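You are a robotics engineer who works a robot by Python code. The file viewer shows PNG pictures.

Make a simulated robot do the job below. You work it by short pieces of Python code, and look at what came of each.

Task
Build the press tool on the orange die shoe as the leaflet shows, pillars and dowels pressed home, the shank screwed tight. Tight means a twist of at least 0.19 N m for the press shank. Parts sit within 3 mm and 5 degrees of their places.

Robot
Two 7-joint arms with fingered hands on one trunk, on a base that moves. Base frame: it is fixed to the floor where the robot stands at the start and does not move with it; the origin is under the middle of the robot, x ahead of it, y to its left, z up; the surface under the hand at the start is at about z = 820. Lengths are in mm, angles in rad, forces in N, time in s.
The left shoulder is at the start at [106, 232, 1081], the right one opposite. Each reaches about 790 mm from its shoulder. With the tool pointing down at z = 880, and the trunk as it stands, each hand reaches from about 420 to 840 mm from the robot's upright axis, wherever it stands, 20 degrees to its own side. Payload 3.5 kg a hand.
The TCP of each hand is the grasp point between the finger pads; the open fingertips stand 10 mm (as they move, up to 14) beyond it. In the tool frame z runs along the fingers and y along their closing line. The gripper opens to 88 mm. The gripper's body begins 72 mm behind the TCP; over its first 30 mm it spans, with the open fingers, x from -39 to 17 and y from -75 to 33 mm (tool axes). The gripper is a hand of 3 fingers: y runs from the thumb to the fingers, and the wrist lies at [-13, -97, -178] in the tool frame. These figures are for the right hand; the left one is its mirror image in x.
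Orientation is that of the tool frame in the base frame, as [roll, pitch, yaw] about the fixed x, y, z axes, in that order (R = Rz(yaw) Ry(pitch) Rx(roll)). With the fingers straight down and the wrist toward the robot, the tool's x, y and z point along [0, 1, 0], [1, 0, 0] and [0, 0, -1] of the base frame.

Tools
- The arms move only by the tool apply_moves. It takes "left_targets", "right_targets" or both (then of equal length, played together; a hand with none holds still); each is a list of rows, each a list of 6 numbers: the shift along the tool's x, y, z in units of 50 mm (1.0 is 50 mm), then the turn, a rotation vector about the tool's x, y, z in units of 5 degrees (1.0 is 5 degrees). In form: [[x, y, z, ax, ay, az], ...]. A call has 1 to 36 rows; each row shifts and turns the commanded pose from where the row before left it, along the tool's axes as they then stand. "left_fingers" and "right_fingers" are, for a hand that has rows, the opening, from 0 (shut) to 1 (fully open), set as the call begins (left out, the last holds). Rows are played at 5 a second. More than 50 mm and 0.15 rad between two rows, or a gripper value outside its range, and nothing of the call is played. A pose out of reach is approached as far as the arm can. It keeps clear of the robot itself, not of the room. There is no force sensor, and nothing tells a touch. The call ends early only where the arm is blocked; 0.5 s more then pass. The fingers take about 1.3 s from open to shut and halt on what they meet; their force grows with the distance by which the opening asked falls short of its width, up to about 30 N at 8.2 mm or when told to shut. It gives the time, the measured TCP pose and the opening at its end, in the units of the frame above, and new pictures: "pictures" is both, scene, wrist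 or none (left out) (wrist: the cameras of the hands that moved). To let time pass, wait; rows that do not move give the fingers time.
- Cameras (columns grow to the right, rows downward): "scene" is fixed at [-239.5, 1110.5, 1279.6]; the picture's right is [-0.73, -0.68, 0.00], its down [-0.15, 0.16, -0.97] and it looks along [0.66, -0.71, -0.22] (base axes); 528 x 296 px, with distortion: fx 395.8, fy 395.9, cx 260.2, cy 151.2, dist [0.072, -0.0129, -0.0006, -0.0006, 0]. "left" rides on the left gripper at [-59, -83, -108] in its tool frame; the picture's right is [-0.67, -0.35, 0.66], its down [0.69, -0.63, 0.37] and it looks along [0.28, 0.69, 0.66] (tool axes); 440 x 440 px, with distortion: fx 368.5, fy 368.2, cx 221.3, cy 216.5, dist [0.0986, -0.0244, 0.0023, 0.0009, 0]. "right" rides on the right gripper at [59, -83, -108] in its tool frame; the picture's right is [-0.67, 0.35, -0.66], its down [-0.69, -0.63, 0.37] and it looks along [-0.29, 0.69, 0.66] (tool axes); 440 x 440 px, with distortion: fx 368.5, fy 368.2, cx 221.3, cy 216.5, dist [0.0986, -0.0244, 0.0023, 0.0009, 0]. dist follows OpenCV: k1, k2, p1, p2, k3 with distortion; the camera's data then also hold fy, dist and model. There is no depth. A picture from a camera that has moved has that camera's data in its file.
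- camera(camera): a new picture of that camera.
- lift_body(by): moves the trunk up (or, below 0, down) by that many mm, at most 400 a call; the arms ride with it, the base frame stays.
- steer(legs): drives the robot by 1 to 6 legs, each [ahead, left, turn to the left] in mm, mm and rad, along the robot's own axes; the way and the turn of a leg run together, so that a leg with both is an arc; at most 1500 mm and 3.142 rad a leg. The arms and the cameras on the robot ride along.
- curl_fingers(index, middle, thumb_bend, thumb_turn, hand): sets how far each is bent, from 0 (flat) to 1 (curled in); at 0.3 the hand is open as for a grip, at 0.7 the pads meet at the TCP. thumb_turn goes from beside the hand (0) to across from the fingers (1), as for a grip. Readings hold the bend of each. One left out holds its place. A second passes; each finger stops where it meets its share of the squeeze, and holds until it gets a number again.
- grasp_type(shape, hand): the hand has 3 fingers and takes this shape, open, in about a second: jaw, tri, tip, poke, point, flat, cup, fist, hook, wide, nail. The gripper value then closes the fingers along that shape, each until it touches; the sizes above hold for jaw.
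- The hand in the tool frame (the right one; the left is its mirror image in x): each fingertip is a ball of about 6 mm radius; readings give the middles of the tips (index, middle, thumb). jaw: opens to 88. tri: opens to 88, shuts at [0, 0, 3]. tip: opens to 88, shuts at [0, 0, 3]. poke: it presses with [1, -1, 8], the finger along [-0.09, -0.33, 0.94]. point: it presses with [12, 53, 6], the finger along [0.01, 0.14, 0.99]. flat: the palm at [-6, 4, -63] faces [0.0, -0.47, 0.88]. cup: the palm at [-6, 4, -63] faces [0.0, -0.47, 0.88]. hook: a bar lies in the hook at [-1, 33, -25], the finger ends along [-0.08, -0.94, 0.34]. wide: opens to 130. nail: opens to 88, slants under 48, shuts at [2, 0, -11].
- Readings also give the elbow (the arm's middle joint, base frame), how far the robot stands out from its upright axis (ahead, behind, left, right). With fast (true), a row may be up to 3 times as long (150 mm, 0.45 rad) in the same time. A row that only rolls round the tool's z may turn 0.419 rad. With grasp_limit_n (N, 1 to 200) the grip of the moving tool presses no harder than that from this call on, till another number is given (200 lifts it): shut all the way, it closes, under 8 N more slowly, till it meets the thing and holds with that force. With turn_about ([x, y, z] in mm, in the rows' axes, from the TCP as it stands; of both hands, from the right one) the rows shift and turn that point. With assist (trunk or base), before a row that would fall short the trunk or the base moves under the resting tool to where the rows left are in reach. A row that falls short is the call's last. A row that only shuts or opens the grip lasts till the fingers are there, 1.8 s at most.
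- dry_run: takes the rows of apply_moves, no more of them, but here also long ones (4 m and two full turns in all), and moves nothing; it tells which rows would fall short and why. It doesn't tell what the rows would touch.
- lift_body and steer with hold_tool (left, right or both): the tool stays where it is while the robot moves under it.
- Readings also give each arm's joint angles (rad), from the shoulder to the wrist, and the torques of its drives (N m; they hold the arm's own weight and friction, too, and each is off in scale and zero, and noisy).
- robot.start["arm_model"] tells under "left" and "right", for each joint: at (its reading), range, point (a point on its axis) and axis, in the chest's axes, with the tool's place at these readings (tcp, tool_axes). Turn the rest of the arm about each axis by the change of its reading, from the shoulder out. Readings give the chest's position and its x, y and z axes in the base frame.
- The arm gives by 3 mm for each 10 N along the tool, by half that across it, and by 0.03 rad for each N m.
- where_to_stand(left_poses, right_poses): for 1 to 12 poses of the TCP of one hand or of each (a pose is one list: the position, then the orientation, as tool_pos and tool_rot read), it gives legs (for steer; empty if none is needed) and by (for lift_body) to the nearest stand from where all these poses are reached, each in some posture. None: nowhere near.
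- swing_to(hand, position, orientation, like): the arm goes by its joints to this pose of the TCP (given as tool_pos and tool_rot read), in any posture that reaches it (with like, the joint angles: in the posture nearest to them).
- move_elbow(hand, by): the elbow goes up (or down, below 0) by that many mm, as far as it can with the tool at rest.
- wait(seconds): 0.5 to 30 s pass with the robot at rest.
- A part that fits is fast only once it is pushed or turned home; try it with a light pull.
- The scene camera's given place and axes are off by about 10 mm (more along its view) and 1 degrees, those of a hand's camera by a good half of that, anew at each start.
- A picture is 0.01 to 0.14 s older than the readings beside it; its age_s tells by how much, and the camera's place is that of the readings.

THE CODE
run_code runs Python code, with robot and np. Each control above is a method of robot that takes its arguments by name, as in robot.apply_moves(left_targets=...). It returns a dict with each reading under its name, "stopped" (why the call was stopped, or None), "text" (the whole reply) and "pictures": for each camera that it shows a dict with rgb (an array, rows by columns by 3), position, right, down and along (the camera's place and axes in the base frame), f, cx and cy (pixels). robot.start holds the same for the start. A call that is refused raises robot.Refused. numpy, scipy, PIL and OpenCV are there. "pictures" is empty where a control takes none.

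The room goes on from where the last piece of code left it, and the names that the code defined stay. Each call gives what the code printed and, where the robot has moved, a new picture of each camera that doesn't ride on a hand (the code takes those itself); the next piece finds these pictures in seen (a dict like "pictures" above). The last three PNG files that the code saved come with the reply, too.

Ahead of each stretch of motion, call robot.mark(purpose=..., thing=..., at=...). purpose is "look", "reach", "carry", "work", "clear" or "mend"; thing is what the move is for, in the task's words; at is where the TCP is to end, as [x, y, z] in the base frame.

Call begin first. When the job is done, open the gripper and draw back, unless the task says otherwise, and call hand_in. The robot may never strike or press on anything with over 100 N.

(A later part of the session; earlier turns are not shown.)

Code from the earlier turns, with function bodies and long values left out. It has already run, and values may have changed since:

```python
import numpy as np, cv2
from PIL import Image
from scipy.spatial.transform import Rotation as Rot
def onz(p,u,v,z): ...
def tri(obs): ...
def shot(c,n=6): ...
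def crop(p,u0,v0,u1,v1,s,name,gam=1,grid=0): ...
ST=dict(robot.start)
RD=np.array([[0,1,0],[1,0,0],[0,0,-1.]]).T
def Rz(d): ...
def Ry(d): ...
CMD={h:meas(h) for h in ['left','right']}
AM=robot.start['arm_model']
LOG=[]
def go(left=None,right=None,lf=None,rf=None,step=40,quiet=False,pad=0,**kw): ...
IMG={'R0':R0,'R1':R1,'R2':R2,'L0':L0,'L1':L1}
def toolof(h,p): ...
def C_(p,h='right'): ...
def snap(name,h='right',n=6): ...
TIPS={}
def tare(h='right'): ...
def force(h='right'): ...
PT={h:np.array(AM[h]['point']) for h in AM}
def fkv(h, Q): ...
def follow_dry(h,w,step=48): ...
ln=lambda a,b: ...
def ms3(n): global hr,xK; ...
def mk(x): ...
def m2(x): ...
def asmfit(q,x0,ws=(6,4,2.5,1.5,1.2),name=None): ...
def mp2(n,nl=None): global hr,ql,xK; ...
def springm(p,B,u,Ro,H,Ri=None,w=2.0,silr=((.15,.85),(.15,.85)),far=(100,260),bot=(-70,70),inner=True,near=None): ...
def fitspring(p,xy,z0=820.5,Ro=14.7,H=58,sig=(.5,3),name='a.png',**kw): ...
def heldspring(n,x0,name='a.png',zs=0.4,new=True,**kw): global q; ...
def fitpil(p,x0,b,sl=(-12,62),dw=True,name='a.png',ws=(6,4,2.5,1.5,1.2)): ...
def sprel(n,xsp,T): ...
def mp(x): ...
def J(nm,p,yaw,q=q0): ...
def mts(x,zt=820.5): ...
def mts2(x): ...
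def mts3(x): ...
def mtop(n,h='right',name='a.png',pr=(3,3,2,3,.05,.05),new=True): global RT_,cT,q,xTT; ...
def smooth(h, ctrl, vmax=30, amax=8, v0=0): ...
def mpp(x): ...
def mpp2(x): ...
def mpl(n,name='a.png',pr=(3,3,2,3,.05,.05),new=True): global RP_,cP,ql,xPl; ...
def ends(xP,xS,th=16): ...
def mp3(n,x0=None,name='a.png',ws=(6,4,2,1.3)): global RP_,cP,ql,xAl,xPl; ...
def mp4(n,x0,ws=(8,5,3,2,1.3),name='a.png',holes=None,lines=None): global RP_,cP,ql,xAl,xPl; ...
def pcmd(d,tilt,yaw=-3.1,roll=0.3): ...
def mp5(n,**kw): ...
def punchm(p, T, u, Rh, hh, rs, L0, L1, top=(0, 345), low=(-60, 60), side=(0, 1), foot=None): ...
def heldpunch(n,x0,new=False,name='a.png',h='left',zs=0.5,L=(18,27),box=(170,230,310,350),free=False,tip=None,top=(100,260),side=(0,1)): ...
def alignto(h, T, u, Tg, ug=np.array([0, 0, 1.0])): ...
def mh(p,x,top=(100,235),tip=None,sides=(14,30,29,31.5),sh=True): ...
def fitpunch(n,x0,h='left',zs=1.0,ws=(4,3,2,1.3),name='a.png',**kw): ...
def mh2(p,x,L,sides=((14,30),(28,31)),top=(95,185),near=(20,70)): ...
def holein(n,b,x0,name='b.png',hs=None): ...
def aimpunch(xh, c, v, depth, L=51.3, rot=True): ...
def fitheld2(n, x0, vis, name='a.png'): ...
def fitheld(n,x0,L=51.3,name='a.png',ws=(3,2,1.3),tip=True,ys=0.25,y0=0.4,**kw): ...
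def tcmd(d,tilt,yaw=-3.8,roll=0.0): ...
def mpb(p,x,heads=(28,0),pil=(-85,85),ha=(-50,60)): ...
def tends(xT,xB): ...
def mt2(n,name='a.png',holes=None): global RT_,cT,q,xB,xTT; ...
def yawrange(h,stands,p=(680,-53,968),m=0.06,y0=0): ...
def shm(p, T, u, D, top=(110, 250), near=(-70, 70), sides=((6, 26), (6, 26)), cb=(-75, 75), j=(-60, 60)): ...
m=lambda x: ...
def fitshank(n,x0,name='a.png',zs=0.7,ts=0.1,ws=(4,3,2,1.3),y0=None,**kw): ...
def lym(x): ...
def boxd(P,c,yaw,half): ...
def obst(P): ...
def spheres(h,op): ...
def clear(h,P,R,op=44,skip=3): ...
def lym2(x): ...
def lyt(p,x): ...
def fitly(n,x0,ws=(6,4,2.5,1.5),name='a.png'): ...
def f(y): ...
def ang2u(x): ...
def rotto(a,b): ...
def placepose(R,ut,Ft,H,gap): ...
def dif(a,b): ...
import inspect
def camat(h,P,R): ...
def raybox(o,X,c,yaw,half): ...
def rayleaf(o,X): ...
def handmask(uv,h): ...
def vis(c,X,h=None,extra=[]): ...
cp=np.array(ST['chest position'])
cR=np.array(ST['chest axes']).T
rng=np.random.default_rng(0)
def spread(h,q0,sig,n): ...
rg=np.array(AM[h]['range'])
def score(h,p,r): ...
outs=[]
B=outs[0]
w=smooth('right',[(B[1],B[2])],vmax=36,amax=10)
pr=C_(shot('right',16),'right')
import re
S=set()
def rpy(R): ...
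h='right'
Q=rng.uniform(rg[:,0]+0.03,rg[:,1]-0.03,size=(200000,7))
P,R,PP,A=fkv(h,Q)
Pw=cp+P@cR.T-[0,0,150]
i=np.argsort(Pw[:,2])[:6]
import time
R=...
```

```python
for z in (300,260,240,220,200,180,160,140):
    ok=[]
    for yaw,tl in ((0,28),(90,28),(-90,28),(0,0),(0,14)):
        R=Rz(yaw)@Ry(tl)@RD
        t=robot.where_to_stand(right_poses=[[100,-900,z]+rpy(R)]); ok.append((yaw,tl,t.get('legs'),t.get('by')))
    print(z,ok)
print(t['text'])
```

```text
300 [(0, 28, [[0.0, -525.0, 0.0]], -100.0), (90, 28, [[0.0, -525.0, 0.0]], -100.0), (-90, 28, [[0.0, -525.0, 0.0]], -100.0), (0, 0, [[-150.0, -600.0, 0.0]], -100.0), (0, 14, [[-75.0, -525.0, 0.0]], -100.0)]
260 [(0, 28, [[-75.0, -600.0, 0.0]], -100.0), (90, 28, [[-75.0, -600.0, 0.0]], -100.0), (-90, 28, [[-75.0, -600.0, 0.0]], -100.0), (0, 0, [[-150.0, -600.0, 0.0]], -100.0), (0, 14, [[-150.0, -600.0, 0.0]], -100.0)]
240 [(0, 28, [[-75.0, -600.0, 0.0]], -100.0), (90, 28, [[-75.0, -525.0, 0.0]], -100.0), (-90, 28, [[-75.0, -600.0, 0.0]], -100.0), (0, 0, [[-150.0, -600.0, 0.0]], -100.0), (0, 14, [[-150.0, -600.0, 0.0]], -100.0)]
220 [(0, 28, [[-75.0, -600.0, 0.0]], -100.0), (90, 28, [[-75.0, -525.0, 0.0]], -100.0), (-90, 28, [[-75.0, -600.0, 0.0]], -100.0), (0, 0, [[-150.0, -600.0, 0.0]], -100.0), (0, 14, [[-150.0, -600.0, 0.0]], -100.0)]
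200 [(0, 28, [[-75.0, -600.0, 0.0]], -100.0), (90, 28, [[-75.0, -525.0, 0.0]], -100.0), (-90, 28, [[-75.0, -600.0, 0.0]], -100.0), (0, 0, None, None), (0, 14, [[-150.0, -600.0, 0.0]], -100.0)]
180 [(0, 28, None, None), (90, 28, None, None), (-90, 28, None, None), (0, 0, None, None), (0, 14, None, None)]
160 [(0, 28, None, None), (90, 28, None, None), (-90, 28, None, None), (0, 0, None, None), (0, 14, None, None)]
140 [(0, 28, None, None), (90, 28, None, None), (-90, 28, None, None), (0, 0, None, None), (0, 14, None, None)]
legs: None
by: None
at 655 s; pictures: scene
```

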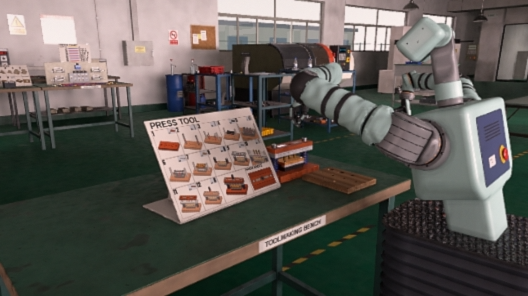

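```python
def dryto(h,P,R):
    P0,R0=CMD[h]; row=np.r_[R0.T@(np.array(P)-P0)/50, np.degrees(Rot.from_matrix(R0.T@R).as_rotvec())/5]
    return robot.dry_run(**{h+'_targets':[row.tolist()]})['text']
for z in (300,180,150,135,120,100,60,20):
    print(z,dryto('right',(170,-340,z),Ry(25)@RD)[:600].replace('\n',' | '))
```

```text
300 right hand would fall short: row 1 (row 1: joint 5 at its end (1 is at the shoulder); short by 135.0 mm and 0.419 rad; another posture of the arm reaches the last pose; with assist the robot looks for a place from which the rows are in reach) | right fingertips at the last pose, as now bent (base frame): [[201.0, -336.0, 286.0], [201.0, -350.0, 286.0], [150.0, -341.0, 311.0]]
180 right hand would fall short: row 1 (row 1: the arm is stretched; short by 119.0 mm and 0.332 rad; the last pose is in reach with the trunk moved by -100.0 mm; with assist the robot looks for a place from which the rows are in reach) | right fingertips at the last pose, as now bent (base frame): [[202.0, -336.0, 166.0], [202.0, -350.0, 166.0], [151.0, -341.0, 191.0]]
150 right hand would fall short: row 1 (row 1: the arm is stretched; short by 159.0 mm and 0.436 rad; the last pose is in reach with the trunk moved by -100.0 mm; with assist the robot looks for a place from which the rows are in reach) | right fingertips at the last pose, as now bent (base frame): [[202.0, -336.0, 136.0], [202.0, -350.0, 136.0], [151.0, -341.0, 161.0]]
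135 right hand would fall short: row 1 (row 1: the arm is stretched; short by 179.0 mm and 0.489 rad; no clear posture reaches the last pose from here; it does with the base 100.0 mm ahead and 0.0 to the left and the trunk moved by -150.0; with assist the robot looks for a place from which the rows are in reach) | right fingertips at the last pose, as now bent (base frame): [[202.0, -336.0, 121.0], [202.0, -350.0, 121.0], [151.0, -341.0, 146.0]]
120 right hand would fall short: row 1 (row 1: the arm is stretched; short by 200.0 mm and 0.524 rad; no clear posture reaches the last pose from here; it does with the base -100.0 mm ahead and 0.0 to the left and the trunk moved by -150.0; with assist the robot looks for a place from which the rows are in reach) | right fingertips at the last pose, as now bent (base frame): [[202.0, -336.0, 106.0], [202.0, -350.0, 106.0], [151.0, -341.0, 131.0]]
100 right hand would fall short: row 1 (row 1: the arm is stretched; short by 226.0 mm and 0.593 rad; no clear posture reaches the last pose from here; with assist the robot looks for a place from which the rows are in reach) | right fingertips at the last pose, as now bent (base frame): [[202.0, -336.0, 86.0], [202.0, -350.0, 86.0], [151.0, -341.0, 111.0]]
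60 right hand would fall short: row 1 (row 1: joint 7 at its end (1 is at the shoulder); short by 283.0 mm and 0.698 rad; no clear posture reaches the last pose from here; with assist the robot looks for a place from which the rows are in reach) | right fingertips at the last pose, as now bent (base frame): [[202.0, -336.0, 46.0], [202.0, -350.0, 46.0], [151.0, -341.0, 71.0]]
20 right hand would fall short: row 1 (row 1: joint 7 at its end (1 is at the shoulder); short by 337.0 mm and 0.803 rad; no clear posture reaches the last pose from here; with assist the robot looks for a place from which the rows are in reach) | right fingertips at the last pose, as now bent (base frame): [[203.0, -337.0, 6.0], [203.0, -351.0, 6.0], [151.0, -341.0, 31.0]]
at 655 s; pictures: scene
```

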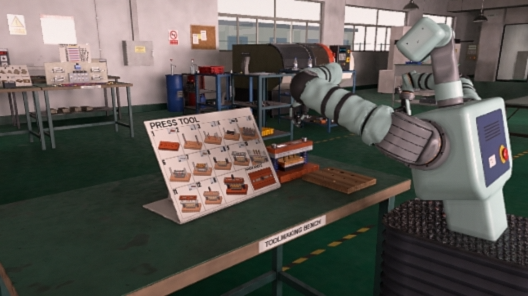

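```python
t0=time.time()
def verdict(t):
    t=t.split('\n')[0]
    if 'every row' in t: return 'OK'
    m=re.search(r'rad; (.*?)(; with assist|\)$)',t); s=m.group(1) if m else t
    return s.replace('no clear posture reaches the last pose from here','no').replace('the last pose is in reach with the trunk moved by','trunk').replace('it does with the base','base').replace('and the trunk moved by','trunk')
for z in (110,100,85):
    for x,y in ((150,-300),(250,-300),(350,-260)):
        print(z,x,y,[verdict(dryto('right',(x,y,z),Rz(yw)@Ry(tl)@RD)) for yw,tl in ((0,28),(0,15),(-60,28))],round(time.time()-t0))
```

```text
110 150 -300 ['no', 'no', 'no'] 3
110 250 -300 ['no', 'no', 'no'] 6
110 350 -260 ['no', 'no', 'no'] 8
100 150 -300 ['no', 'no', 'no'] 11
100 250 -300 ['no', 'no', 'no'] 13
100 350 -260 ['no', 'no', 'no'] 16
85 150 -300 ['no', 'no', 'no'] 18
85 250 -300 ['no', 'no', 'no'] 21
85 350 -260 ['no', 'no', 'no'] 23
at 655 s; pictures: scene
```

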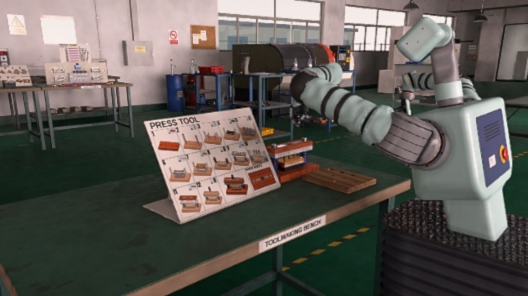

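```python
s0=robot.start['pictures']['scene']; print(list(robot.start['pictures']))
ps=shot('scene',24)
def g(p): return cv2.cvtColor(p['rgb'].astype(np.uint8),cv2.COLOR_RGB2GRAY).astype(np.float32)
def shift(a,b,box):
    u0,v0,u1,v1=box; A=g(a)[v0:v1,u0:u1]; Bq=g(b)[v0:v1,u0:u1]; W=np.eye(2,3,dtype=np.float32)
    cc,W=cv2.findTransformECC(A,Bq,W,cv2.MOTION_TRANSLATION,(3,100,1e-6),None,1); return round(cc,3),W[:,2].round(2)
for nm,a in (('start',s0),('S1',IMG['S1']),('S2',IMG['S2'])):
    for bn,box in (('leaf L',(140,115,180,150)),('leaf foot',(138,195,190,228)),('rack near',(340,178,380,197)),('bench sign',(250,212,330,256)),('bench corner',(385,172,412,195))):
        try: print(nm,bn,shift(a,ps,box))
        except Exception as e: print(nm,bn,'fail')
A=crop(IMG['S1'],130,95,420,240,4,None,gam=0.8); Bq=crop(ps,130,95,420,240,4,None,gam=0.8)
Image.fromarray(np.vstack([A,Bq])).save('s.png')
print([k for k in IMG][:12])
```

```text
['scene', 'right', 'left']
start leaf L (0.998, array([ 0.04, -0.01], dtype=float32))
start leaf foot (0.999, array([ 0.  , -0.02], dtype=float32))
start rack near (0.971, array([ 0.03, -0.05], dtype=float32))
start bench sign (0.953, array([-0.03,  0.03], dtype=float32))
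start bench corner (0.999, array([ 0.01, -0.02], dtype=float32))
S1 leaf L (0.991, array([0.07, 0.06], dtype=float32))
S1 leaf foot (0.999, array([ 0.03, -0.01], dtype=float32))
S1 rack near (0.975, array([ 0.16, -0.09], dtype=float32))
S1 bench sign (0.953, array([-0.05,  0.04], dtype=float32))
S1 bench corner (0.977, array([ 0.13, -0.12], dtype=float32))
S2 leaf L (0.997, array([0.02, 0.06], dtype=float32))
S2 leaf foot (0.999, array([ 0.03, -0.01], dtype=float32))
S2 rack near (0.876, array([ 0.08, -0.06], dtype=float32))
S2 bench sign (0.955, array([-0.03,  0.02], dtype=float32))
S2 bench corner (0.809, array([0.03, 0.  ], dtype=float32))
['R0', 'R1', 'R2', 'L0', 'L1', 'R3', 'R4', 'R5', 'R6', 'R7', 'R8', 'R9']
at 655 s; pictures: s.png
```

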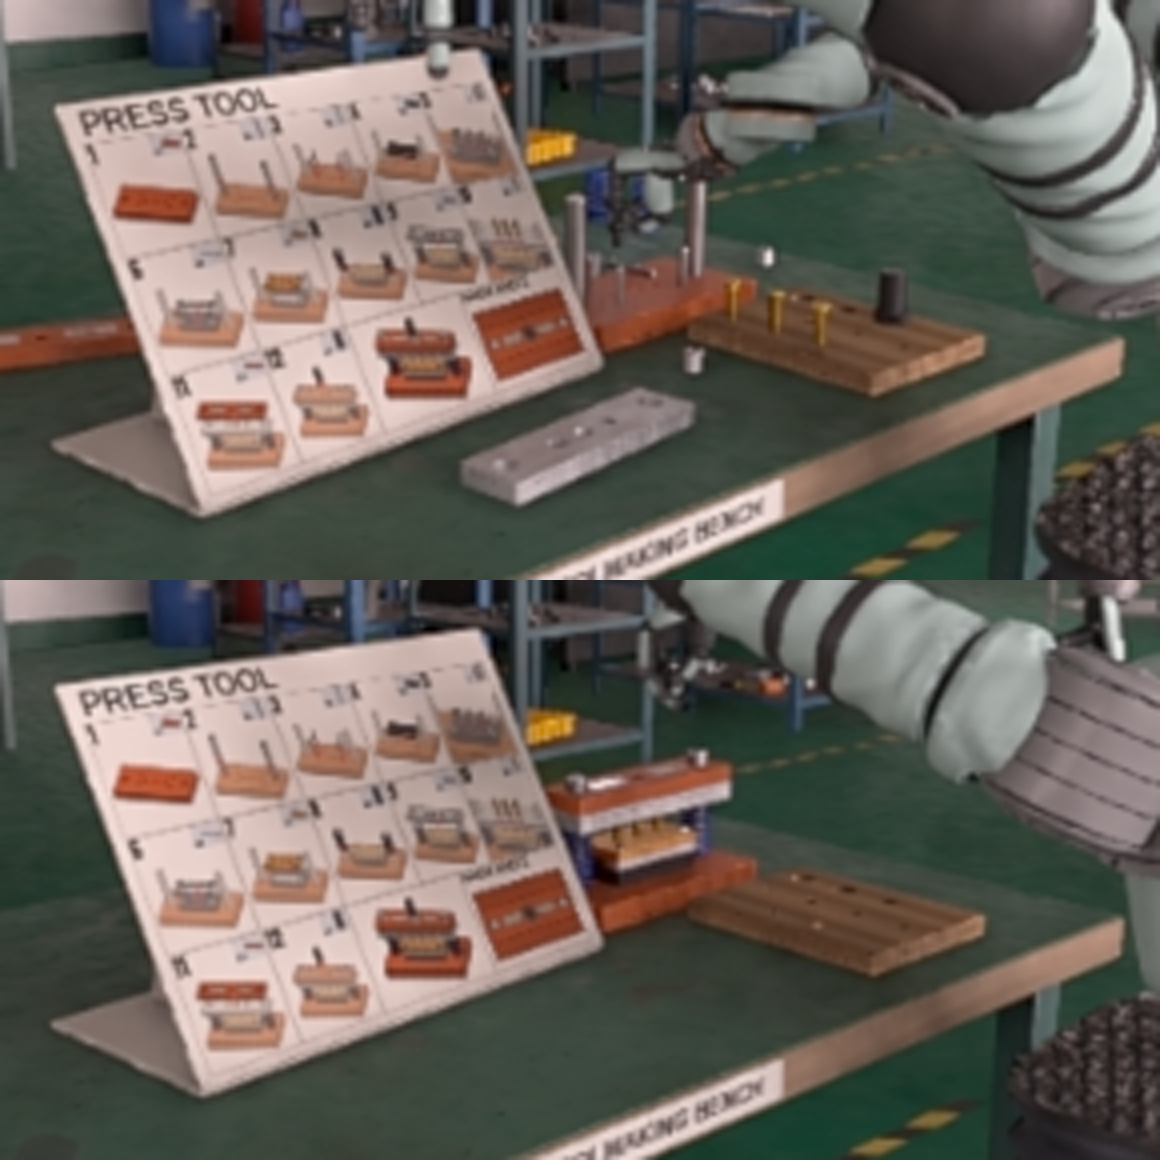

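```python
L9=C_(IMG['L139'],'left'); R8=C_(IMG['R238'],'right')
print('corner',onz(L9,264,365,821).round(1),'bottom left',onz(L9,51,354,821).round(1),'foot far right',onz(R8,123,255,823).round(1),'brace',onz(R8,98,280,823).round(1),onz(R8,38,321,823).round(1))
print('top right',tri([(L9,27,65),(ps,250.5,107.5)]))
nL=np.array([-0.870,0,0.492]); tL=np.array([0.492,0,0.870]); pL=np.array([600,96,821.])
Pt=pL+tL*235+[0,25,0]; R=Rz(20)@Ry(-25)@RD
P=Pt+nL*22-[5,-1,2]
w=smooth('left',[((640,40,1045),None),(P,R)],vmax=25,amax=8); print(P,len(w),follow_dry('left',w)); print([clear('left',a,b,14,0) for a,b,c in w])
```

```text
corner [599.7  96.  821. ] bottom left [600.7 519.8 821. ] foot far right [791.6  93.6 823. ] brace [782.1 179.4 823. ] [780.9 428.4 823. ]
top right (array([ 749.91,   91.  , 1099.73]), [array([-25.1, -19.9]), array([0.7, 4. ])])
[ 691.48  122.   1034.27] 12 (12, 'every row is in reach\nleft fingertips at the last pose, as now bent (base frame): [[695.0, 116.0, 1035.0], [695.0, 131.0, 1035.0], [703.0, 125.0, 1043.0]]')
[(69, 'tool', 0), (74, 'tool', 0), (81, 'tool', 0), (73, 'leaflet', 6), (61, 'leaflet', 6), (51, 'leaflet', 3), (40, 'leaflet', 0), (30, 'leaflet', 0), (23, 'leaflet', 0), (16, 'leaflet', 0), (11, 'leaflet', 0), (9, 'leaflet', 0)]
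at 655 s; pictures: scene
```

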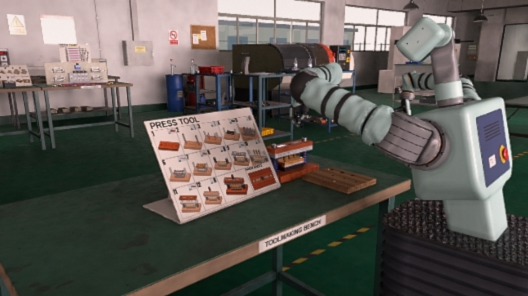

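```python
def ony(p,u,v,y):
    a=onz(p,u,v,800); o=p['position']; return o+(a-o)*(y-o[1])/(a[1]-o[1])
crop(L9,0,40,130,180,6,'l.png',gam=0.9,grid=20)
for uv in [(27,65),(83,133),(218,308),(245,343)]:
    X=ony(L9,*uv,96); print(uv,X.round(1),'off plane',((X-pL)@nL).round(1),'along',((X-pL)@tL).round(1))
```

```text
(27, 65) [ 751.2   96.  1084.3] off plane -2.0 along 303.5
(83, 133) [ 727.5   96.  1041.5] off plane -2.4 along 254.6
(218, 308) [637.9  96.  890.9] off plane 1.4 along 79.5
(245, 343) [614.9  96.  851.2] off plane 1.9 along 33.6
at 655 s; pictures: l.png
```

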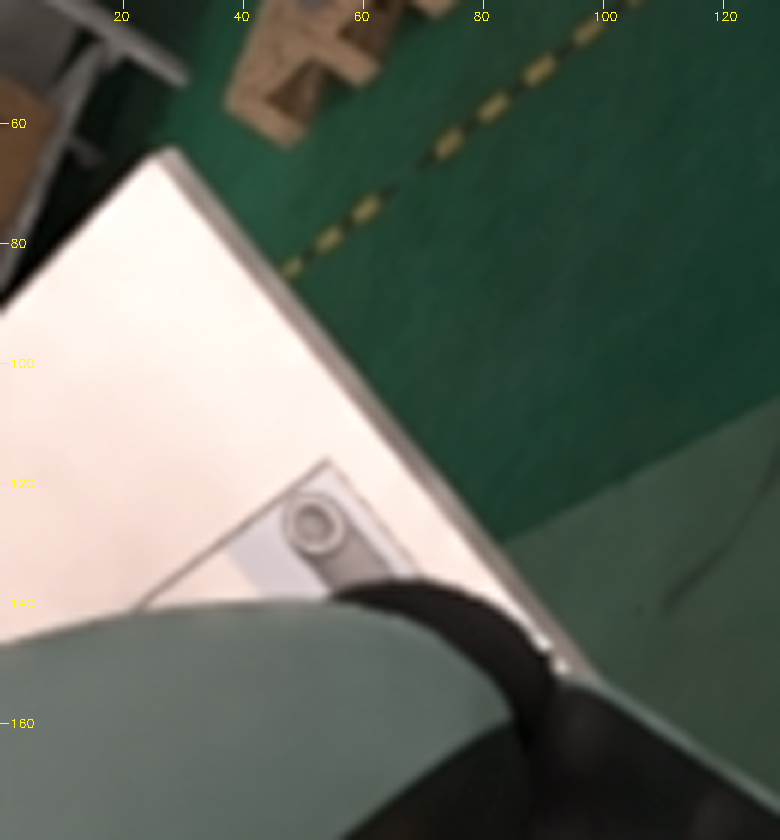

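```python
P=Pt+nL*18-[5,-1,2]
w=smooth('left',[((640,40,1045),None),(P,R)],vmax=25,amax=6)
robot.mark(purpose='mend',thing='feel whether the leaflet stand is loose, to scoop up the shank with it',at=(Pt+nL*8).round().tolist())
r=go(left=w,lf=0.12)
pl=snap('L140','left'); crop(pl,0,0,440,440,2,'l.png',gam=1,grid=40); tare('left')
Pw,Rw=toolof('left',IMG['L140']); print('tip gaps',((Pw+TIPS['L140']@Rw.T-pL)@nL-6).round(1))
sA=shot('scene',16); print(shift(ps,sA,(140,115,180,150)),shift(ps,sA,(138,195,190,228)),shift(ps,sA,(235,160,285,195)))
```

```text
left t 657.6 pos [ 699.6  122.6 1035.3] err [4.64 0.6  2.99] deg [ 0.15  0.1  -0.16] w 6.2 q [ 1.8   0.93 -1.19  1.73  1.29 -1.95  2.1 ]
["left joints allow a turn about the tool's z of: [2.793, -0.698]"]
L140 tool [ 699.74  120.34 1034.67] err [ 4.78 -1.66  2.36] [ 0.06  0.14 -0.12] tips [[-4.6, -1.4, -2.0], [10.2, 4.1, 1.7], [1.2, 8.0, -3.8]]
tip gaps [13.3 11.8 11.4]
(0.987, array([-0.06,  0.05], dtype=float32)) (0.999, array([-0.01,  0.01], dtype=float32)) (0.994, array([-0.01,  0.01], dtype=float32))
at 658 s; pictures: scene, l.png
```

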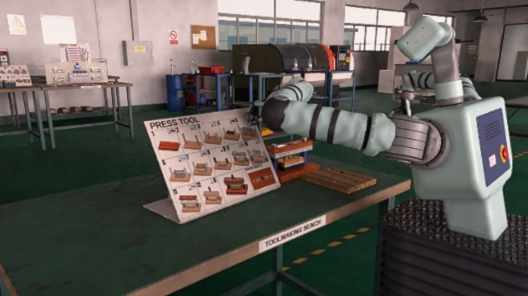

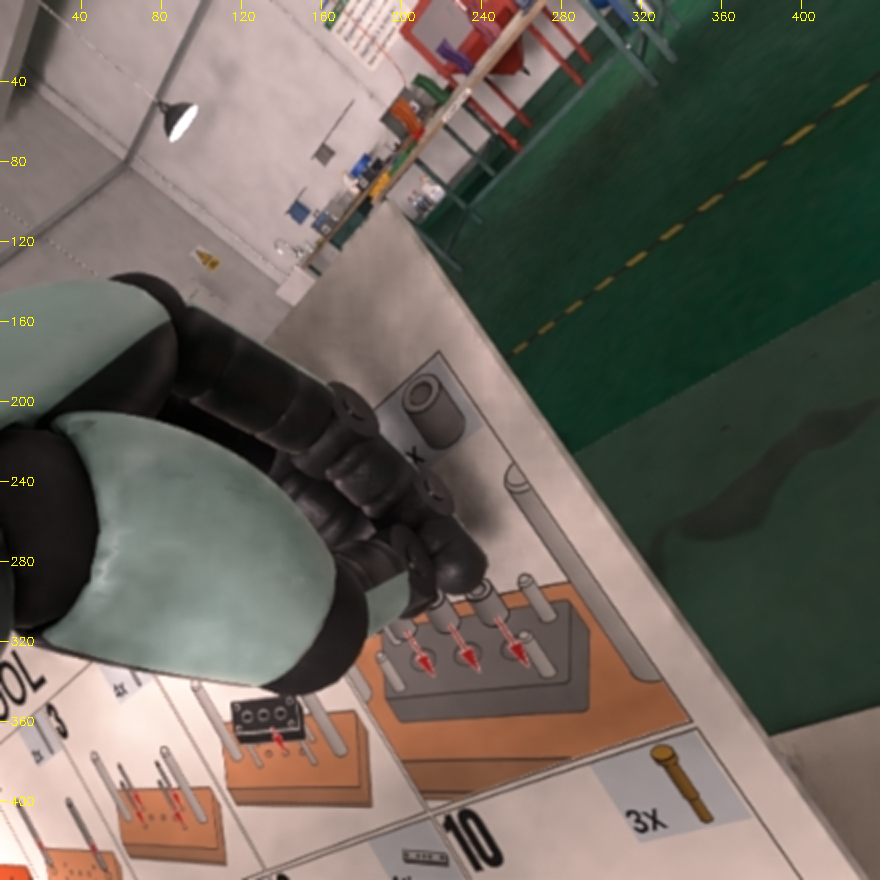

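```python
def leafshift():
    s=shot('scene',12); return [shift(sA,s,b)[1].tolist() for b in ((140,115,180,150),(138,195,190,228),(235,160,285,195),(215,108,245,150))]
for d in (11,3,3):
    r=go(left=[(CMD['left'][0]-nL*d,None,6)],quiet=True); F=force('left'); ls=leafshift()
    print(d,np.array(ST['left_tool_pos'])-CMD['left'][0],ST['left_fingertips'],'Fn',(-F@nL).round(1),ls)
    if abs(F@nL)>8 or np.abs(ls).max()>0.3: break
pl=snap('L141','left'); crop(pl,0,0,440,440,2,'l.png',gam=1,grid=40)
```

```text
["left joints allow a turn about the tool's z of: [2.618, -0.698]"]
force on thing ~ [ 2.1 -0.5 -1.6] dtau [-0.18 -1.02 -0.77 -0.5   0.1   0.03  0.07]
11 [ 4.37 -0.3   2.01] [[-4.6, -1.4, -2.0], [10.2, 4.1, 1.7], [1.2, 8.0, -3.8]] Fn 2.6 [[-0.0, -0.05999999865889549], [0.18000000715255737, -0.029999999329447746], [-0.30000001192092896, -0.15000000596046448], [-0.25, -0.019999999552965164]]
L141 tool [ 709.02  122.43 1027.92] err [4.49 0.43 1.02] [ 0.1   0.21 -0.09] tips [[-4.6, -1.4, -2.0], [10.2, 4.1, 1.7], [1.2, 8.0, -3.8]]
at 658 s; pictures: scene, l.png
```

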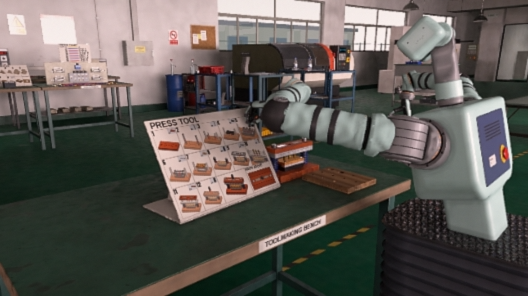

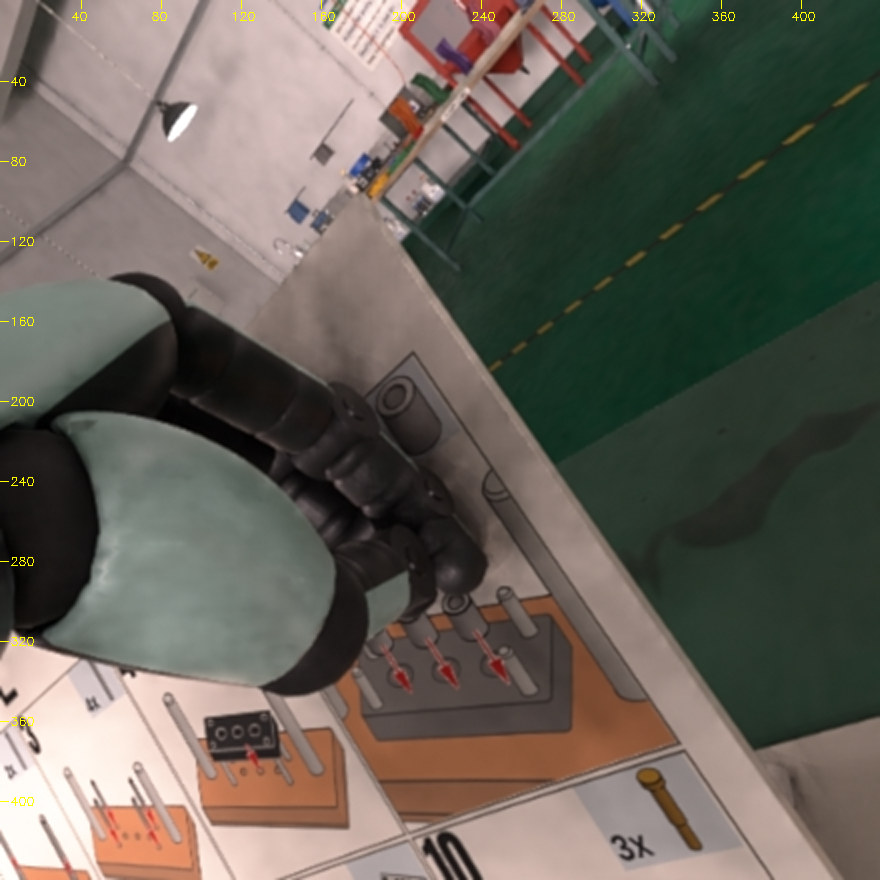

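```python
sB=shot('scene',30)
for nm,a in (('start',s0),('ps',ps),('sA',sA)):
    print(nm,[np.round(shift(a,sB,b)[1].astype(float),2).tolist() for b in ((140,115,180,150),(138,195,190,228),(235,160,285,195),(190,150,235,205),(250,212,330,256),(20,20,120,90))])
d=np.abs(g(sB)/g(sB).mean()-g(sA)/g(sA).mean())*600
Image.fromarray(cv2.resize(np.clip(d[90:240,120:330],0,255).astype(np.uint8),None,fx=5,fy=5,interpolation=cv2.INTER_CUBIC)).save('d.png')
```

```text
start [[-0.03, 0.03], [0.17, -0.01], [-0.32, -0.12], [-0.06, -0.11], [0.04, -0.0], [0.01, -0.01]]
ps [[-0.05, 0.0], [0.17, -0.02], [-0.31, -0.15], [-0.07, -0.12], [0.09, -0.05], [0.01, -0.01]]
sA [[-0.0, -0.05], [0.18, -0.03], [-0.31, -0.16], [-0.06, -0.12], [0.04, -0.0], [0.01, -0.0]]
at 658 s; pictures: d.png
```

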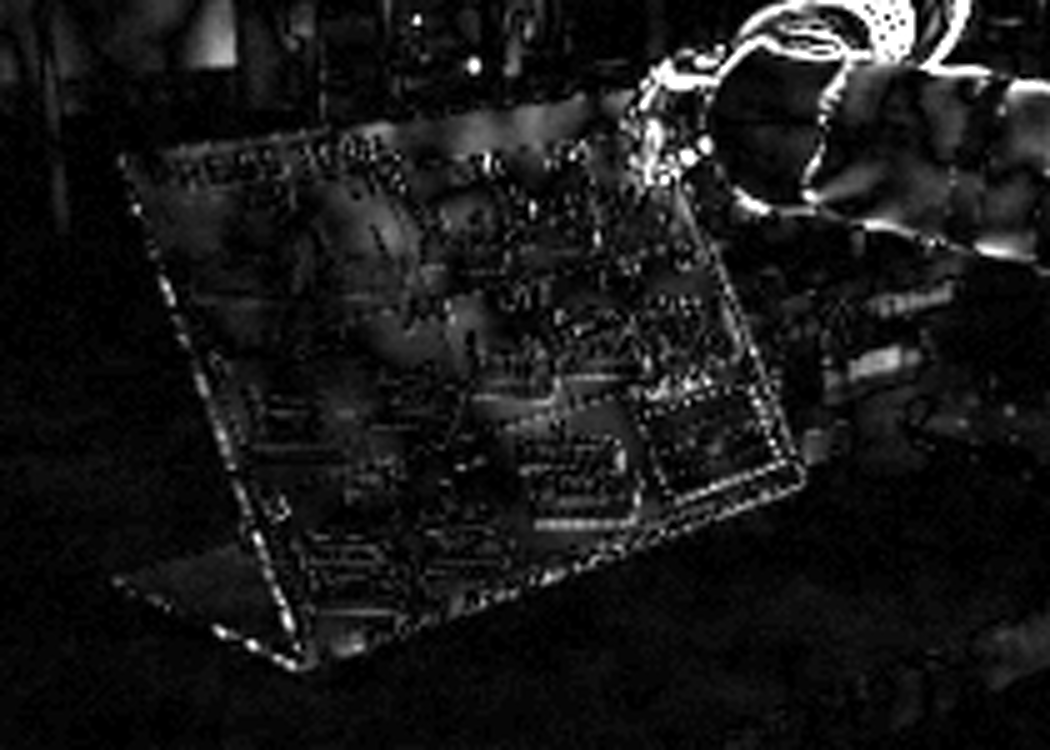

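```python
rows=[]
for t in LOG:
    a=re.search(r'^t: ([\d.]+)',t,re.M); b=re.search(r'robot x, y, heading: (.*)',t)
    if a and b: rows.append((float(a.group(1)),*eval(b.group(1))))
for a,b in zip(rows,rows[1:]):
    if np.hypot(a[1]-b[1],a[2]-b[2])>20 or abs(a[3]-b[3])>0.05: print(a,b,round(b[0]-a[0],1))
R9=C_(IMG['R239'],'right')
print('top end',onz(R9,178,266.5,12.2).round(1),'collar',onz(R9,173.5,277.5,15.6).round(1),'thread',onz(R9,172,281,17).round(1))
R8=C_(IMG['R238'],'right'); crop(R8,95,245,170,325,12,'r.png',gam=1,grid=10)
crop(C_(IMG['L139'],'left'),225,310,290,380,12,'l.png',gam=0.8,grid=10)
crop(pr,150,180,310,330,6,'r2.png',gam=0.6,grid=20)
```

```text
(183.1, 4.9, 0.4, -0.001) (200.4, 1329.1, -201.9, 2.992) 17.3
(505.6, 1329.1, -201.9, 2.992) (522.9, 30.6, -27.2, -0.001) 17.3
top end [396.5 -34.9  12.2] collar [415.6   2.7  15.6] thread [422.   14.5  17. ]
at 658 s; pictures: r.png, l.png, r2.png
```

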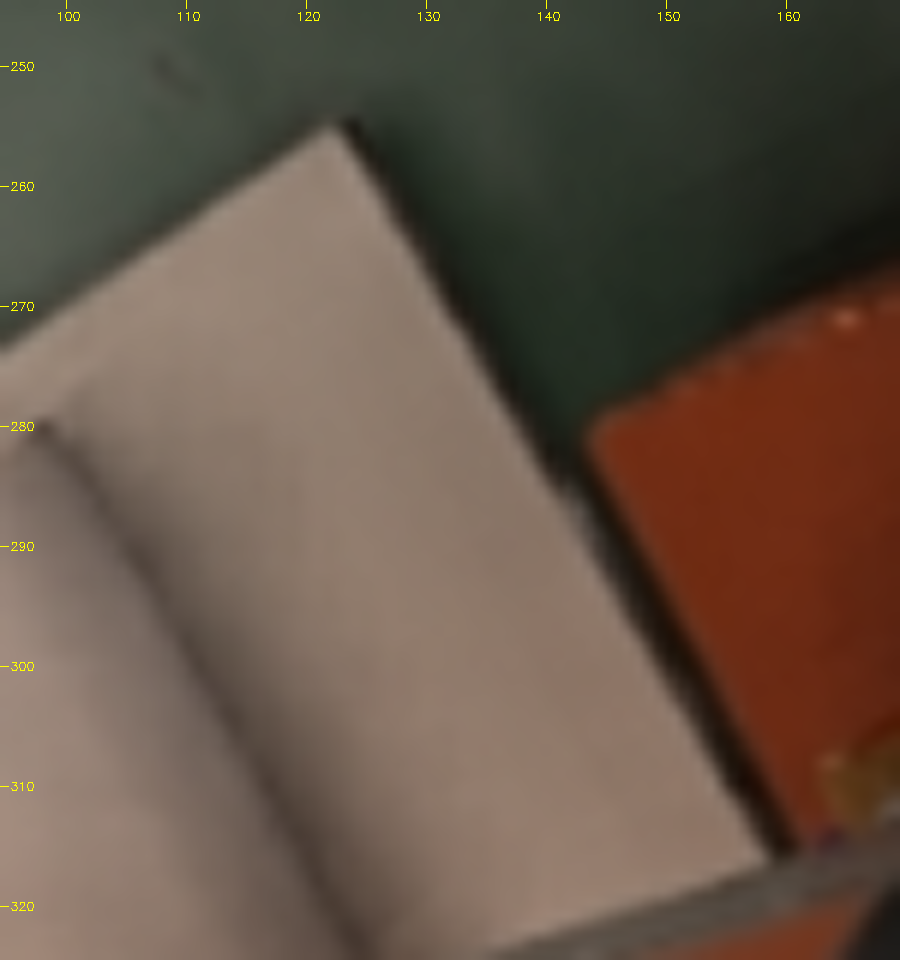

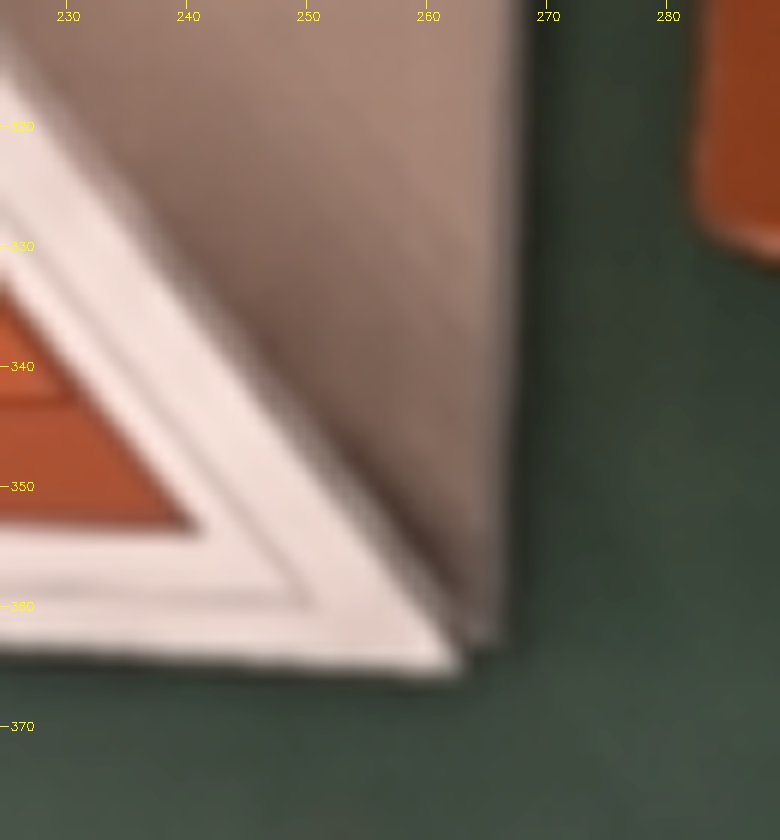

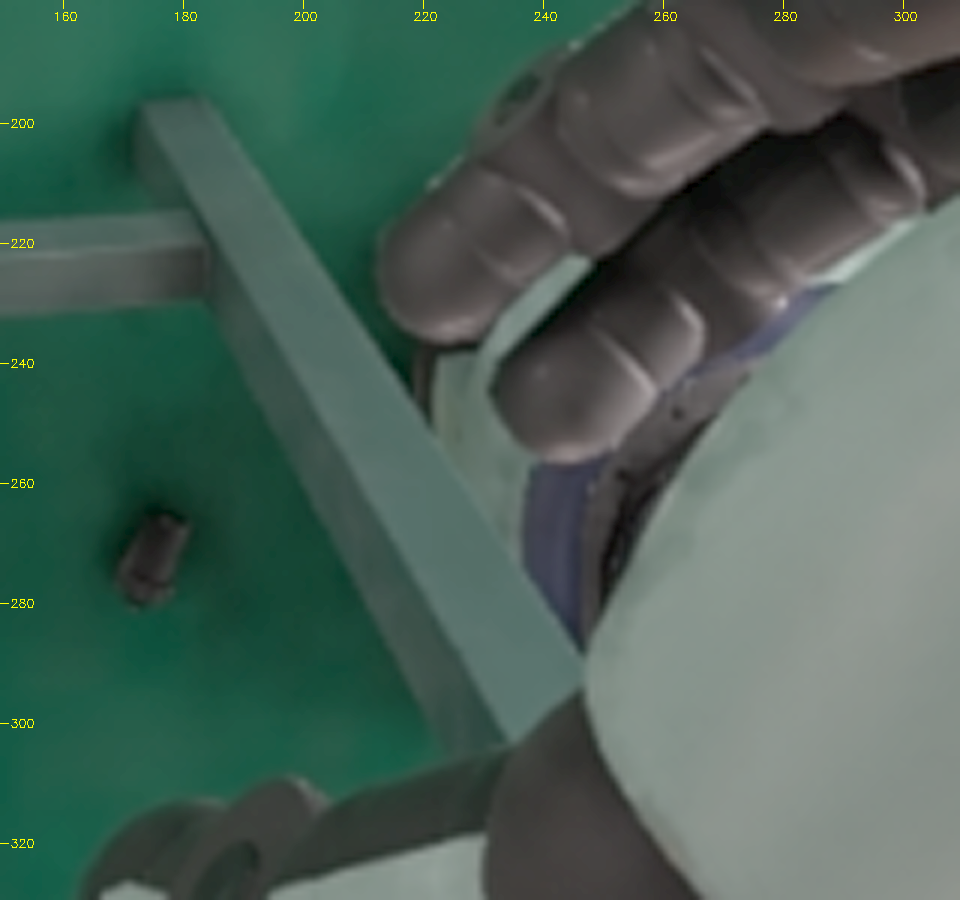

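```python
def sim2d(traj,N,T,M,muF,muS,muL,stopM,kc,t=0.003,dt=1e-4,rec=False,x0=0.0,gap0=0.0,kz=2000.,hf=0.4):
    # traj(t)->(hx,hz,hphi) of the pinch ; phi>0 nose-down ; shank at x0
    g_=9.81; r=0.014; m=0.2; I=0.48*m*r*r; com=np.array([0.087,0.079]); IL=M*0.095**2; pin=np.array([0.1328,0.2278])-com
    def rot(v,f): c,s=np.cos(f),np.sin(f); return v[0]*c+v[1]*s,-v[0]*s+v[1]*c
    hx,hz,hp=traj(0.); f=hp+0*M; a,b=rot(pin,f); X=hx-a; Z=hz-b-M*g_/kz; VX=0*X; VZ=0*X; W=0*X
    x=x0+0*X; z=r+0*X; vx=0*X; vz=0*X; w=0*X; slip=0*X; fmax=0*X; H=[]; cc=2*np.sqrt(kc*0.12); ct=250.
    p0=(hx,hz,hp)
    for k in range(int(T/dt)):
        hx,hz,hp=traj(k*dt); hv=[(u-v)/dt for u,v in zip((hx,hz,hp),p0)]; p0=(hx,hz,hp)
        a,b=rot(pin,f); Fx=2500*(hx-X-a)+25*(hv[0]-VX-W*b); Fz=kz*(hz-Z-b)+25*(hv[1]-VZ+W*a)
        d=f-hp; e=np.clip(d-slip,-hf/15,hf/15); slip=d-e
        Tq=Fx*b-Fz*a-15*e-np.clip(12*(d-gap0),0,stopM)-0.15*(W-hv[2]); Fz=Fz-M*g_
        for pt in ((0.192,0.),(0.,0.)):
            a,b=rot(np.array(pt)-com,f); pen=-(Z+b); Nn=np.maximum(kc*pen-cc*(VZ-W*a),0)*(pen>0); fr=-np.clip(ct*(VX+W*b),-muF*Nn,muF*Nn)
            Fx=Fx+fr; Fz=Fz+Nn; Tq=Tq+fr*b-Nn*a; fmax=np.maximum(fmax,Nn)
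        pen=r-z; Nn=np.maximum(kc*pen-cc*vz,0)*(pen>0); fr=-np.clip(ct*(vx-w*r),-muS*Nn,muS*Nn); fx=fr; fz=Nn-m*g_; tq=-fr*r
        lx,lz=rot((x-X,z-Z),-f); lx=lx+com[0]; lz=lz+com[1]
        for typ in (0,1):
            if typ==0:
                qx=np.clip(lx,0,0.192); qz=np.clip(lz,0,t); dx=lx-qx; dz=lz-qz; ds=np.hypot(dx,dz)+1e-9; nx,nz=dx/ds,dz/ds
            else:
                ds=(lx-0.0035)*0.866-lz*0.5; nx,nz=0.866+0*ds,-0.5+0*ds; qx=lx-ds*nx; qz=lz-ds*nz; ds=np.where((lz>0)&(ds>-0.005),ds,1)
            pen=r-ds; nx,nz=rot((nx,nz),f); a,b=rot((qx-com[0],qz-com[1]),f)
            ux=vx-w*r*nz-(VX+W*b); uz=vz+w*r*nx-(VZ-W*a); Nn=np.maximum(kc*pen-cc*(ux*nx+uz*nz),0)*(pen>0)
            fr=-np.clip(ct*(ux*nz-uz*nx),-muL*Nn,muL*Nn); gx_=Nn*nx+fr*nz; gz_=Nn*nz-fr*nx
            fx=fx+gx_; fz=fz+gz_; tq=tq-fr*r; Fx=Fx-gx_; Fz=Fz-gz_; Tq=Tq-(gx_*b-gz_*a)
        VX=VX+Fx/M*dt; VZ=VZ+Fz/M*dt; W=W+Tq/IL*dt; X=X+VX*dt; Z=Z+VZ*dt; f=f+W*dt
        vx=vx+fx/m*dt; vz=vz+fz/m*dt; w=w+tq/I*dt; x=x+vx*dt; z=z+vz*dt
        if rec and k%100==0:
            a,b=rot(np.array([0.192,0])-com,f); H.append(np.array([k*dt+0*X,X+a,Z+b,np.degrees(f),x,z,lx,lz,vx]))
    ok=(lx<0.185)&(lx>0)&(lz>0)&(lz<0.03)
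    return ok,fmax,np.array(H),(lx,lz,x,vx)
rs=np.random.default_rng(1); N=3000; U=lambda a,b: rs.uniform(a,b,N)
PR_=dict(v=U(0.4,1.1),f0=np.radians(U(4,25)),dep=U(-0.003,0.007),Rz=U(0.45,1.2),Rf=U(0.3,1.0),off=U(-0.04,0.04),M=U(0.25,0.7),muF=U(0.4,1.0),muS=U(0.4,1.0),muL=U(0.3,1.0),kc=np.exp(U(np.log(4e3),np.log(4e4))))
def mk(P):
    def traj(tt):
        v=P['v']; t1=0.25; s0=-0.13-v*0.125
        s=np.where(tt<t1,s0+0.5*v*tt*tt/t1,s0+v*(tt-t1/2)); td=t1+(0.13+0.12)/v; u=np.clip(tt-td,0,0.4)
        s=np.where(tt>td,0.12+v*(u-u*u/0.8),s)
        f=np.clip(P['f0']-s/P['Rf'],-0.4,1); lipz=-P['dep']+s*s/(2*P['Rz']*1.25)+P['M']*9.81/2000
        c,sn=np.cos(f),np.sin(f); a=0.0592*c-0.2278*sn; b=-0.0592*sn-0.2278*c
        hz=np.maximum(lipz-b,-(0.1328*sn-0.2278*c)+0.008)
        return s-a,hz,f
    return traj
t0=time.time(); ok,fm,_,fin=sim2d(mk(PR_),N,1.6,PR_['M'],PR_['muF'],PR_['muS'],PR_['muL'],1.0,PR_['kc'],x0=PR_['off']+0.009,dt=2e-4); print(time.time()-t0,ok.mean())
for k in PR_:
    q=np.quantile(PR_[k],np.linspace(0,1,7)); print(k,q.round(3),[round(ok[(PR_[k]>=a)&(PR_[k]<=b)].mean(),2) for a,b in zip(q,q[1:])])
```

```text
27.954439401626587 0.5996666666666667
v [0.4  0.51 0.63 0.74 0.86 0.98 1.1 ] [np.float64(0.18), np.float64(0.35), np.float64(0.56), np.float64(0.74), np.float64(0.85), np.float64(0.91)]
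f0 [0.07 0.13 0.2  0.26 0.32 0.38 0.44] [np.float64(0.65), np.float64(0.66), np.float64(0.64), np.float64(0.65), np.float64(0.56), np.float64(0.44)]
dep [-0.   -0.    0.    0.    0.    0.01  0.01] [np.float64(0.42), np.float64(0.53), np.float64(0.66), np.float64(0.67), np.float64(0.68), np.float64(0.63)]
Rz [0.45 0.57 0.69 0.82 0.94 1.07 1.2 ] [np.float64(0.59), np.float64(0.61), np.float64(0.61), np.float64(0.61), np.float64(0.6), np.float64(0.57)]
Rf [0.3  0.41 0.52 0.63 0.75 0.88 1.  ] [np.float64(0.65), np.float64(0.68), np.float64(0.63), np.float64(0.56), np.float64(0.58), np.float64(0.5)]
off [-0.04 -0.03 -0.01 -0.    0.01  0.03  0.04] [np.float64(0.56), np.float64(0.57), np.float64(0.61), np.float64(0.65), np.float64(0.63), np.float64(0.58)]
M [0.25 0.33 0.4  0.47 0.55 0.62 0.7 ] [np.float64(0.53), np.float64(0.58), np.float64(0.58), np.float64(0.62), np.float64(0.65), np.float64(0.63)]
muF [0.4  0.51 0.6  0.7  0.8  0.9  1.  ] [np.float64(0.65), np.float64(0.63), np.float64(0.59), np.float64(0.58), np.float64(0.59), np.float64(0.56)]
muS [0.4  0.5  0.6  0.7  0.8  0.89 1.  ] [np.float64(0.6), np.float64(0.61), np.float64(0.61), np.float64(0.63), np.float64(0.57), np.float64(0.58)]
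muL [0.3  0.41 0.54 0.65 0.77 0.89 1.  ] [np.float64(0.61), np.float64(0.57), np.float64(0.59), np.float64(0.6), np.float64(0.61), np.float64(0.63)]
kc [ 4002.35  5917.9   8749.4  12685.53 18501.65 27294.98 39993.77] [np.float64(0.6), np.float64(0.63), np.float64(0.6), np.float64(0.62), np.float64(0.58), np.float64(0.57)]
at 658 s; pictures: none, as the robot has not moved
```

```python
src=inspect.getsource(sim2d)
src=src.replace('def sim2d(traj,N,T,M,muF,muS,muL,stopM,kc,t=0.003,dt=1e-4,rec=False,x0=0.0,gap0=0.0,kz=2000.,hf=0.4):','def sim2p(traj,N,T,M,muF,muS,muL,stopM,kc,f_init,ks,dmp,t=0.003,dt=1e-4,rec=False,x0=0.0,gap0=0.7,kz=2000.,hf=0.1,pinp=(0.1328,0.2278),comp=(0.087,0.079)):')
src=src.replace('com=np.array([0.087,0.079])','com=np.array(comp)').replace('np.array([0.1328,0.2278])','np.array(pinp)').replace('f=hp+0*M','f=f_init+0*M').replace('slip=0*X','slip=f-hp').replace('Z=hz-b-M*g_/kz','Z=hz-b')
src=src.replace('Tq=Fx*b-Fz*a-15*e-np.clip(12*(d-gap0),0,stopM)-0.15*(W-hv[2])','Tq=Fx*b-Fz*a-15*e-ks*np.tan(np.clip(d,-0.9,0.9))-np.clip(12*(d-gap0),0,stopM)+np.clip(12*(-d-gap0),0,stopM)-dmp*(W-hv[2])')
exec(src)
def rowtraj(rows,tau,dt):
    # rows: (n,3,N) waypoints, 0.2 s apart; two first-order lags
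    st={'a':rows[0].copy(),'b':rows[0].copy()}
    def traj(tt):
        i=min(int(tt/0.2),len(rows)-1); j=min(i+1,len(rows)-1); u=rows[i]+(rows[j]-rows[i])*(tt/0.2-int(tt/0.2))
        st['a']=st['a']+(u-st['a'])*dt/tau; st['b']=st['b']+(st['a']-st['b'])*dt/tau
        return st['b'][0],st['b'][1],st['b'][2]
    return traj
def trial(P,T=1.9,rec=False,dt=2e-4):
    psi=P['fs']-np.radians(14.6); h0=0.2354*np.cos(psi); xs=0.2354*np.sin(psi); n=len(psi)   # lip starts at x=0
    hp0=P['fs']-P['al']; rows=[]
    for k in range(7):
        kk=max(k-1,0); rows.append([xs+P['vx']*0.2*min(k,3.5)*(k>0),h0+np.minimum(P['w']*0.2*kk,0.11),hp0-np.minimum(P['om']*0.2*kk,0.6)])
    rows=np.array(rows)
    return sim2p(rowtraj(rows,P['tau'],dt),n,T,P['M'],P['muF'],P['muS'],P['muL'],1.0,P['kc'],P['fs'],P['ks'],P['dmp'],x0=P['x0'],dt=dt,hf=P['hf'],rec=rec)
N=4000; U=lambda a,b: rs.uniform(a,b,N)
PQ=dict(fs=np.radians(U(25,48)),al=np.radians(U(10,35)),vx=U(0,0.22),w=U(0.04,0.22),om=U(0,0.7),x0=U(0.04,0.28),tau=U(0.03,0.11),M=U(0.25,0.7),muF=U(0.4,1.0),muS=U(0.4,1.0),muL=U(0.3,1.0),kc=np.exp(U(np.log(4e3),np.log(3e4))),ks=U(0.2,0.8),dmp=U(0.002,0.03),hf=U(0.05,0.2))
t0=time.time(); ok,fm,_,fin=trial(PQ); print(time.time()-t0,ok.mean())
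def rep(P,ok,keys=None):
    for k in keys or P:
        q=np.quantile(P[k],np.linspace(0,1,7)); print(k,np.array2string(q,precision=3,suppress_small=True),[float(round(ok[(P[k]>=a)&(P[k]<=b)].mean(),2)) for a,b in zip(q,q[1:])])
rep(PQ,ok)
```

```text
38.00718379020691 0.1135
fs [0.436 0.5   0.566 0.633 0.702 0.77  0.838] [0.11, 0.13, 0.14, 0.12, 0.09, 0.08]
al [0.175 0.251 0.322 0.394 0.465 0.537 0.611] [0.05, 0.06, 0.09, 0.12, 0.16, 0.19]
vx [0.    0.037 0.074 0.111 0.151 0.185 0.22 ] [0.07, 0.08, 0.09, 0.11, 0.15, 0.18]
w [0.04  0.068 0.099 0.131 0.161 0.191 0.22 ] [0.07, 0.12, 0.12, 0.14, 0.13, 0.1]
om [0.    0.116 0.236 0.354 0.467 0.581 0.7  ] [0.08, 0.09, 0.11, 0.11, 0.14, 0.16]
x0 [0.04  0.08  0.12  0.16  0.199 0.239 0.28 ] [0.19, 0.27, 0.14, 0.06, 0.01, 0.0]
tau [0.03  0.043 0.056 0.07  0.084 0.097 0.11 ] [0.12, 0.14, 0.11, 0.09, 0.11, 0.11]
M [0.25  0.326 0.397 0.472 0.549 0.625 0.7  ] [0.02, 0.06, 0.1, 0.15, 0.16, 0.2]
muF [0.4   0.503 0.601 0.698 0.803 0.902 1.   ] [0.11, 0.11, 0.14, 0.1, 0.11, 0.11]
muS [0.4   0.499 0.601 0.699 0.799 0.904 1.   ] [0.1, 0.11, 0.12, 0.12, 0.12, 0.11]
muL [0.3   0.416 0.529 0.647 0.761 0.881 1.   ] [0.13, 0.12, 0.12, 0.11, 0.11, 0.1]
kc [ 4003.49   5684.133  7897.576 11207.441 15665.367 21928.893 29982.078] [0.11, 0.11, 0.13, 0.1, 0.1, 0.13]
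ks [0.2   0.299 0.397 0.499 0.601 0.699 0.8  ] [0.13, 0.1, 0.1, 0.13, 0.12, 0.1]
dmp [0.002 0.007 0.011 0.016 0.021 0.025 0.03 ] [0.12, 0.12, 0.11, 0.12, 0.11, 0.1]
hf [0.05  0.075 0.101 0.127 0.151 0.175 0.2  ] [0.13, 0.17, 0.11, 0.11, 0.09, 0.07]
at 658 s; pictures: none, as the robot has not moved
```

```python
def nuis(N): 
    U=lambda a,b: rs.uniform(a,b,N)
    return dict(tau=U(0.03,0.11),M=U(0.35,0.6),muF=U(0.4,1.0),muS=U(0.4,1.0),muL=U(0.3,1.0),kc=np.exp(U(np.log(4e3),np.log(3e4))),ks=U(0.3,0.7),dmp=U(0.002,0.025),hf=U(0.05,0.16))
keys=['fs','al','vx','w','om','x0']; lo=np.array([0.35,0.2,0,0.02,0,0.04]); his=[np.array([0.8,0.62,0.23,0.2,0.74,0.3]),np.array([0.8,0.62,0.65,0.35,1.8,0.35])]
mus=[np.array([0.58,0.55,0.2,0.12,0.6,0.11]),np.array([0.55,0.5,0.5,0.15,1.0,0.17])]; sds=[np.array([0.1,0.08,0.03,0.04,0.15,0.035]),np.array([0.12,0.1,0.12,0.06,0.5,0.06])]
for it in range(3):
    n=1200; D=[np.clip(m_+s_*rs.normal(size=(n,6)),lo,h_) for m_,s_,h_ in zip(mus,sds,his)]
    P=nuis(2*n); P.update({k:np.r_[D[0][:,i],D[1][:,i]] for i,k in enumerate(keys)}); ok,fm,_,fin=trial(P)
    for j in (0,1):
        o=ok[j*n:(j+1)*n]; mus[j]=D[j][o].mean(0); sds[j]=D[j][o].std(0)*0.8; print(it,j,o.mean().round(2),mus[j].round(3),sds[j].round(3))
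```

```text
0 0 0.6 [0.57 0.55 0.2  0.13 0.58 0.11] [0.07 0.05 0.02 0.03 0.1  0.02]
0 1 0.65 [0.56 0.5  0.51 0.15 1.05 0.16] [0.08 0.07 0.08 0.04 0.36 0.04]
1 0 0.84 [0.58 0.54 0.2  0.13 0.58 0.11] [0.05 0.04 0.01 0.02 0.07 0.02]
1 1 0.86 [0.56 0.5  0.51 0.15 1.05 0.16] [0.06 0.05 0.06 0.03 0.28 0.03]
2 0 0.97 [0.58 0.54 0.2  0.13 0.58 0.11] [0.04 0.03 0.01 0.02 0.06 0.01]
2 1 0.96 [0.56 0.5  0.52 0.15 1.05 0.16] [0.04 0.04 0.05 0.03 0.22 0.02]
at 658 s; pictures: none, as the robot has not moved
```

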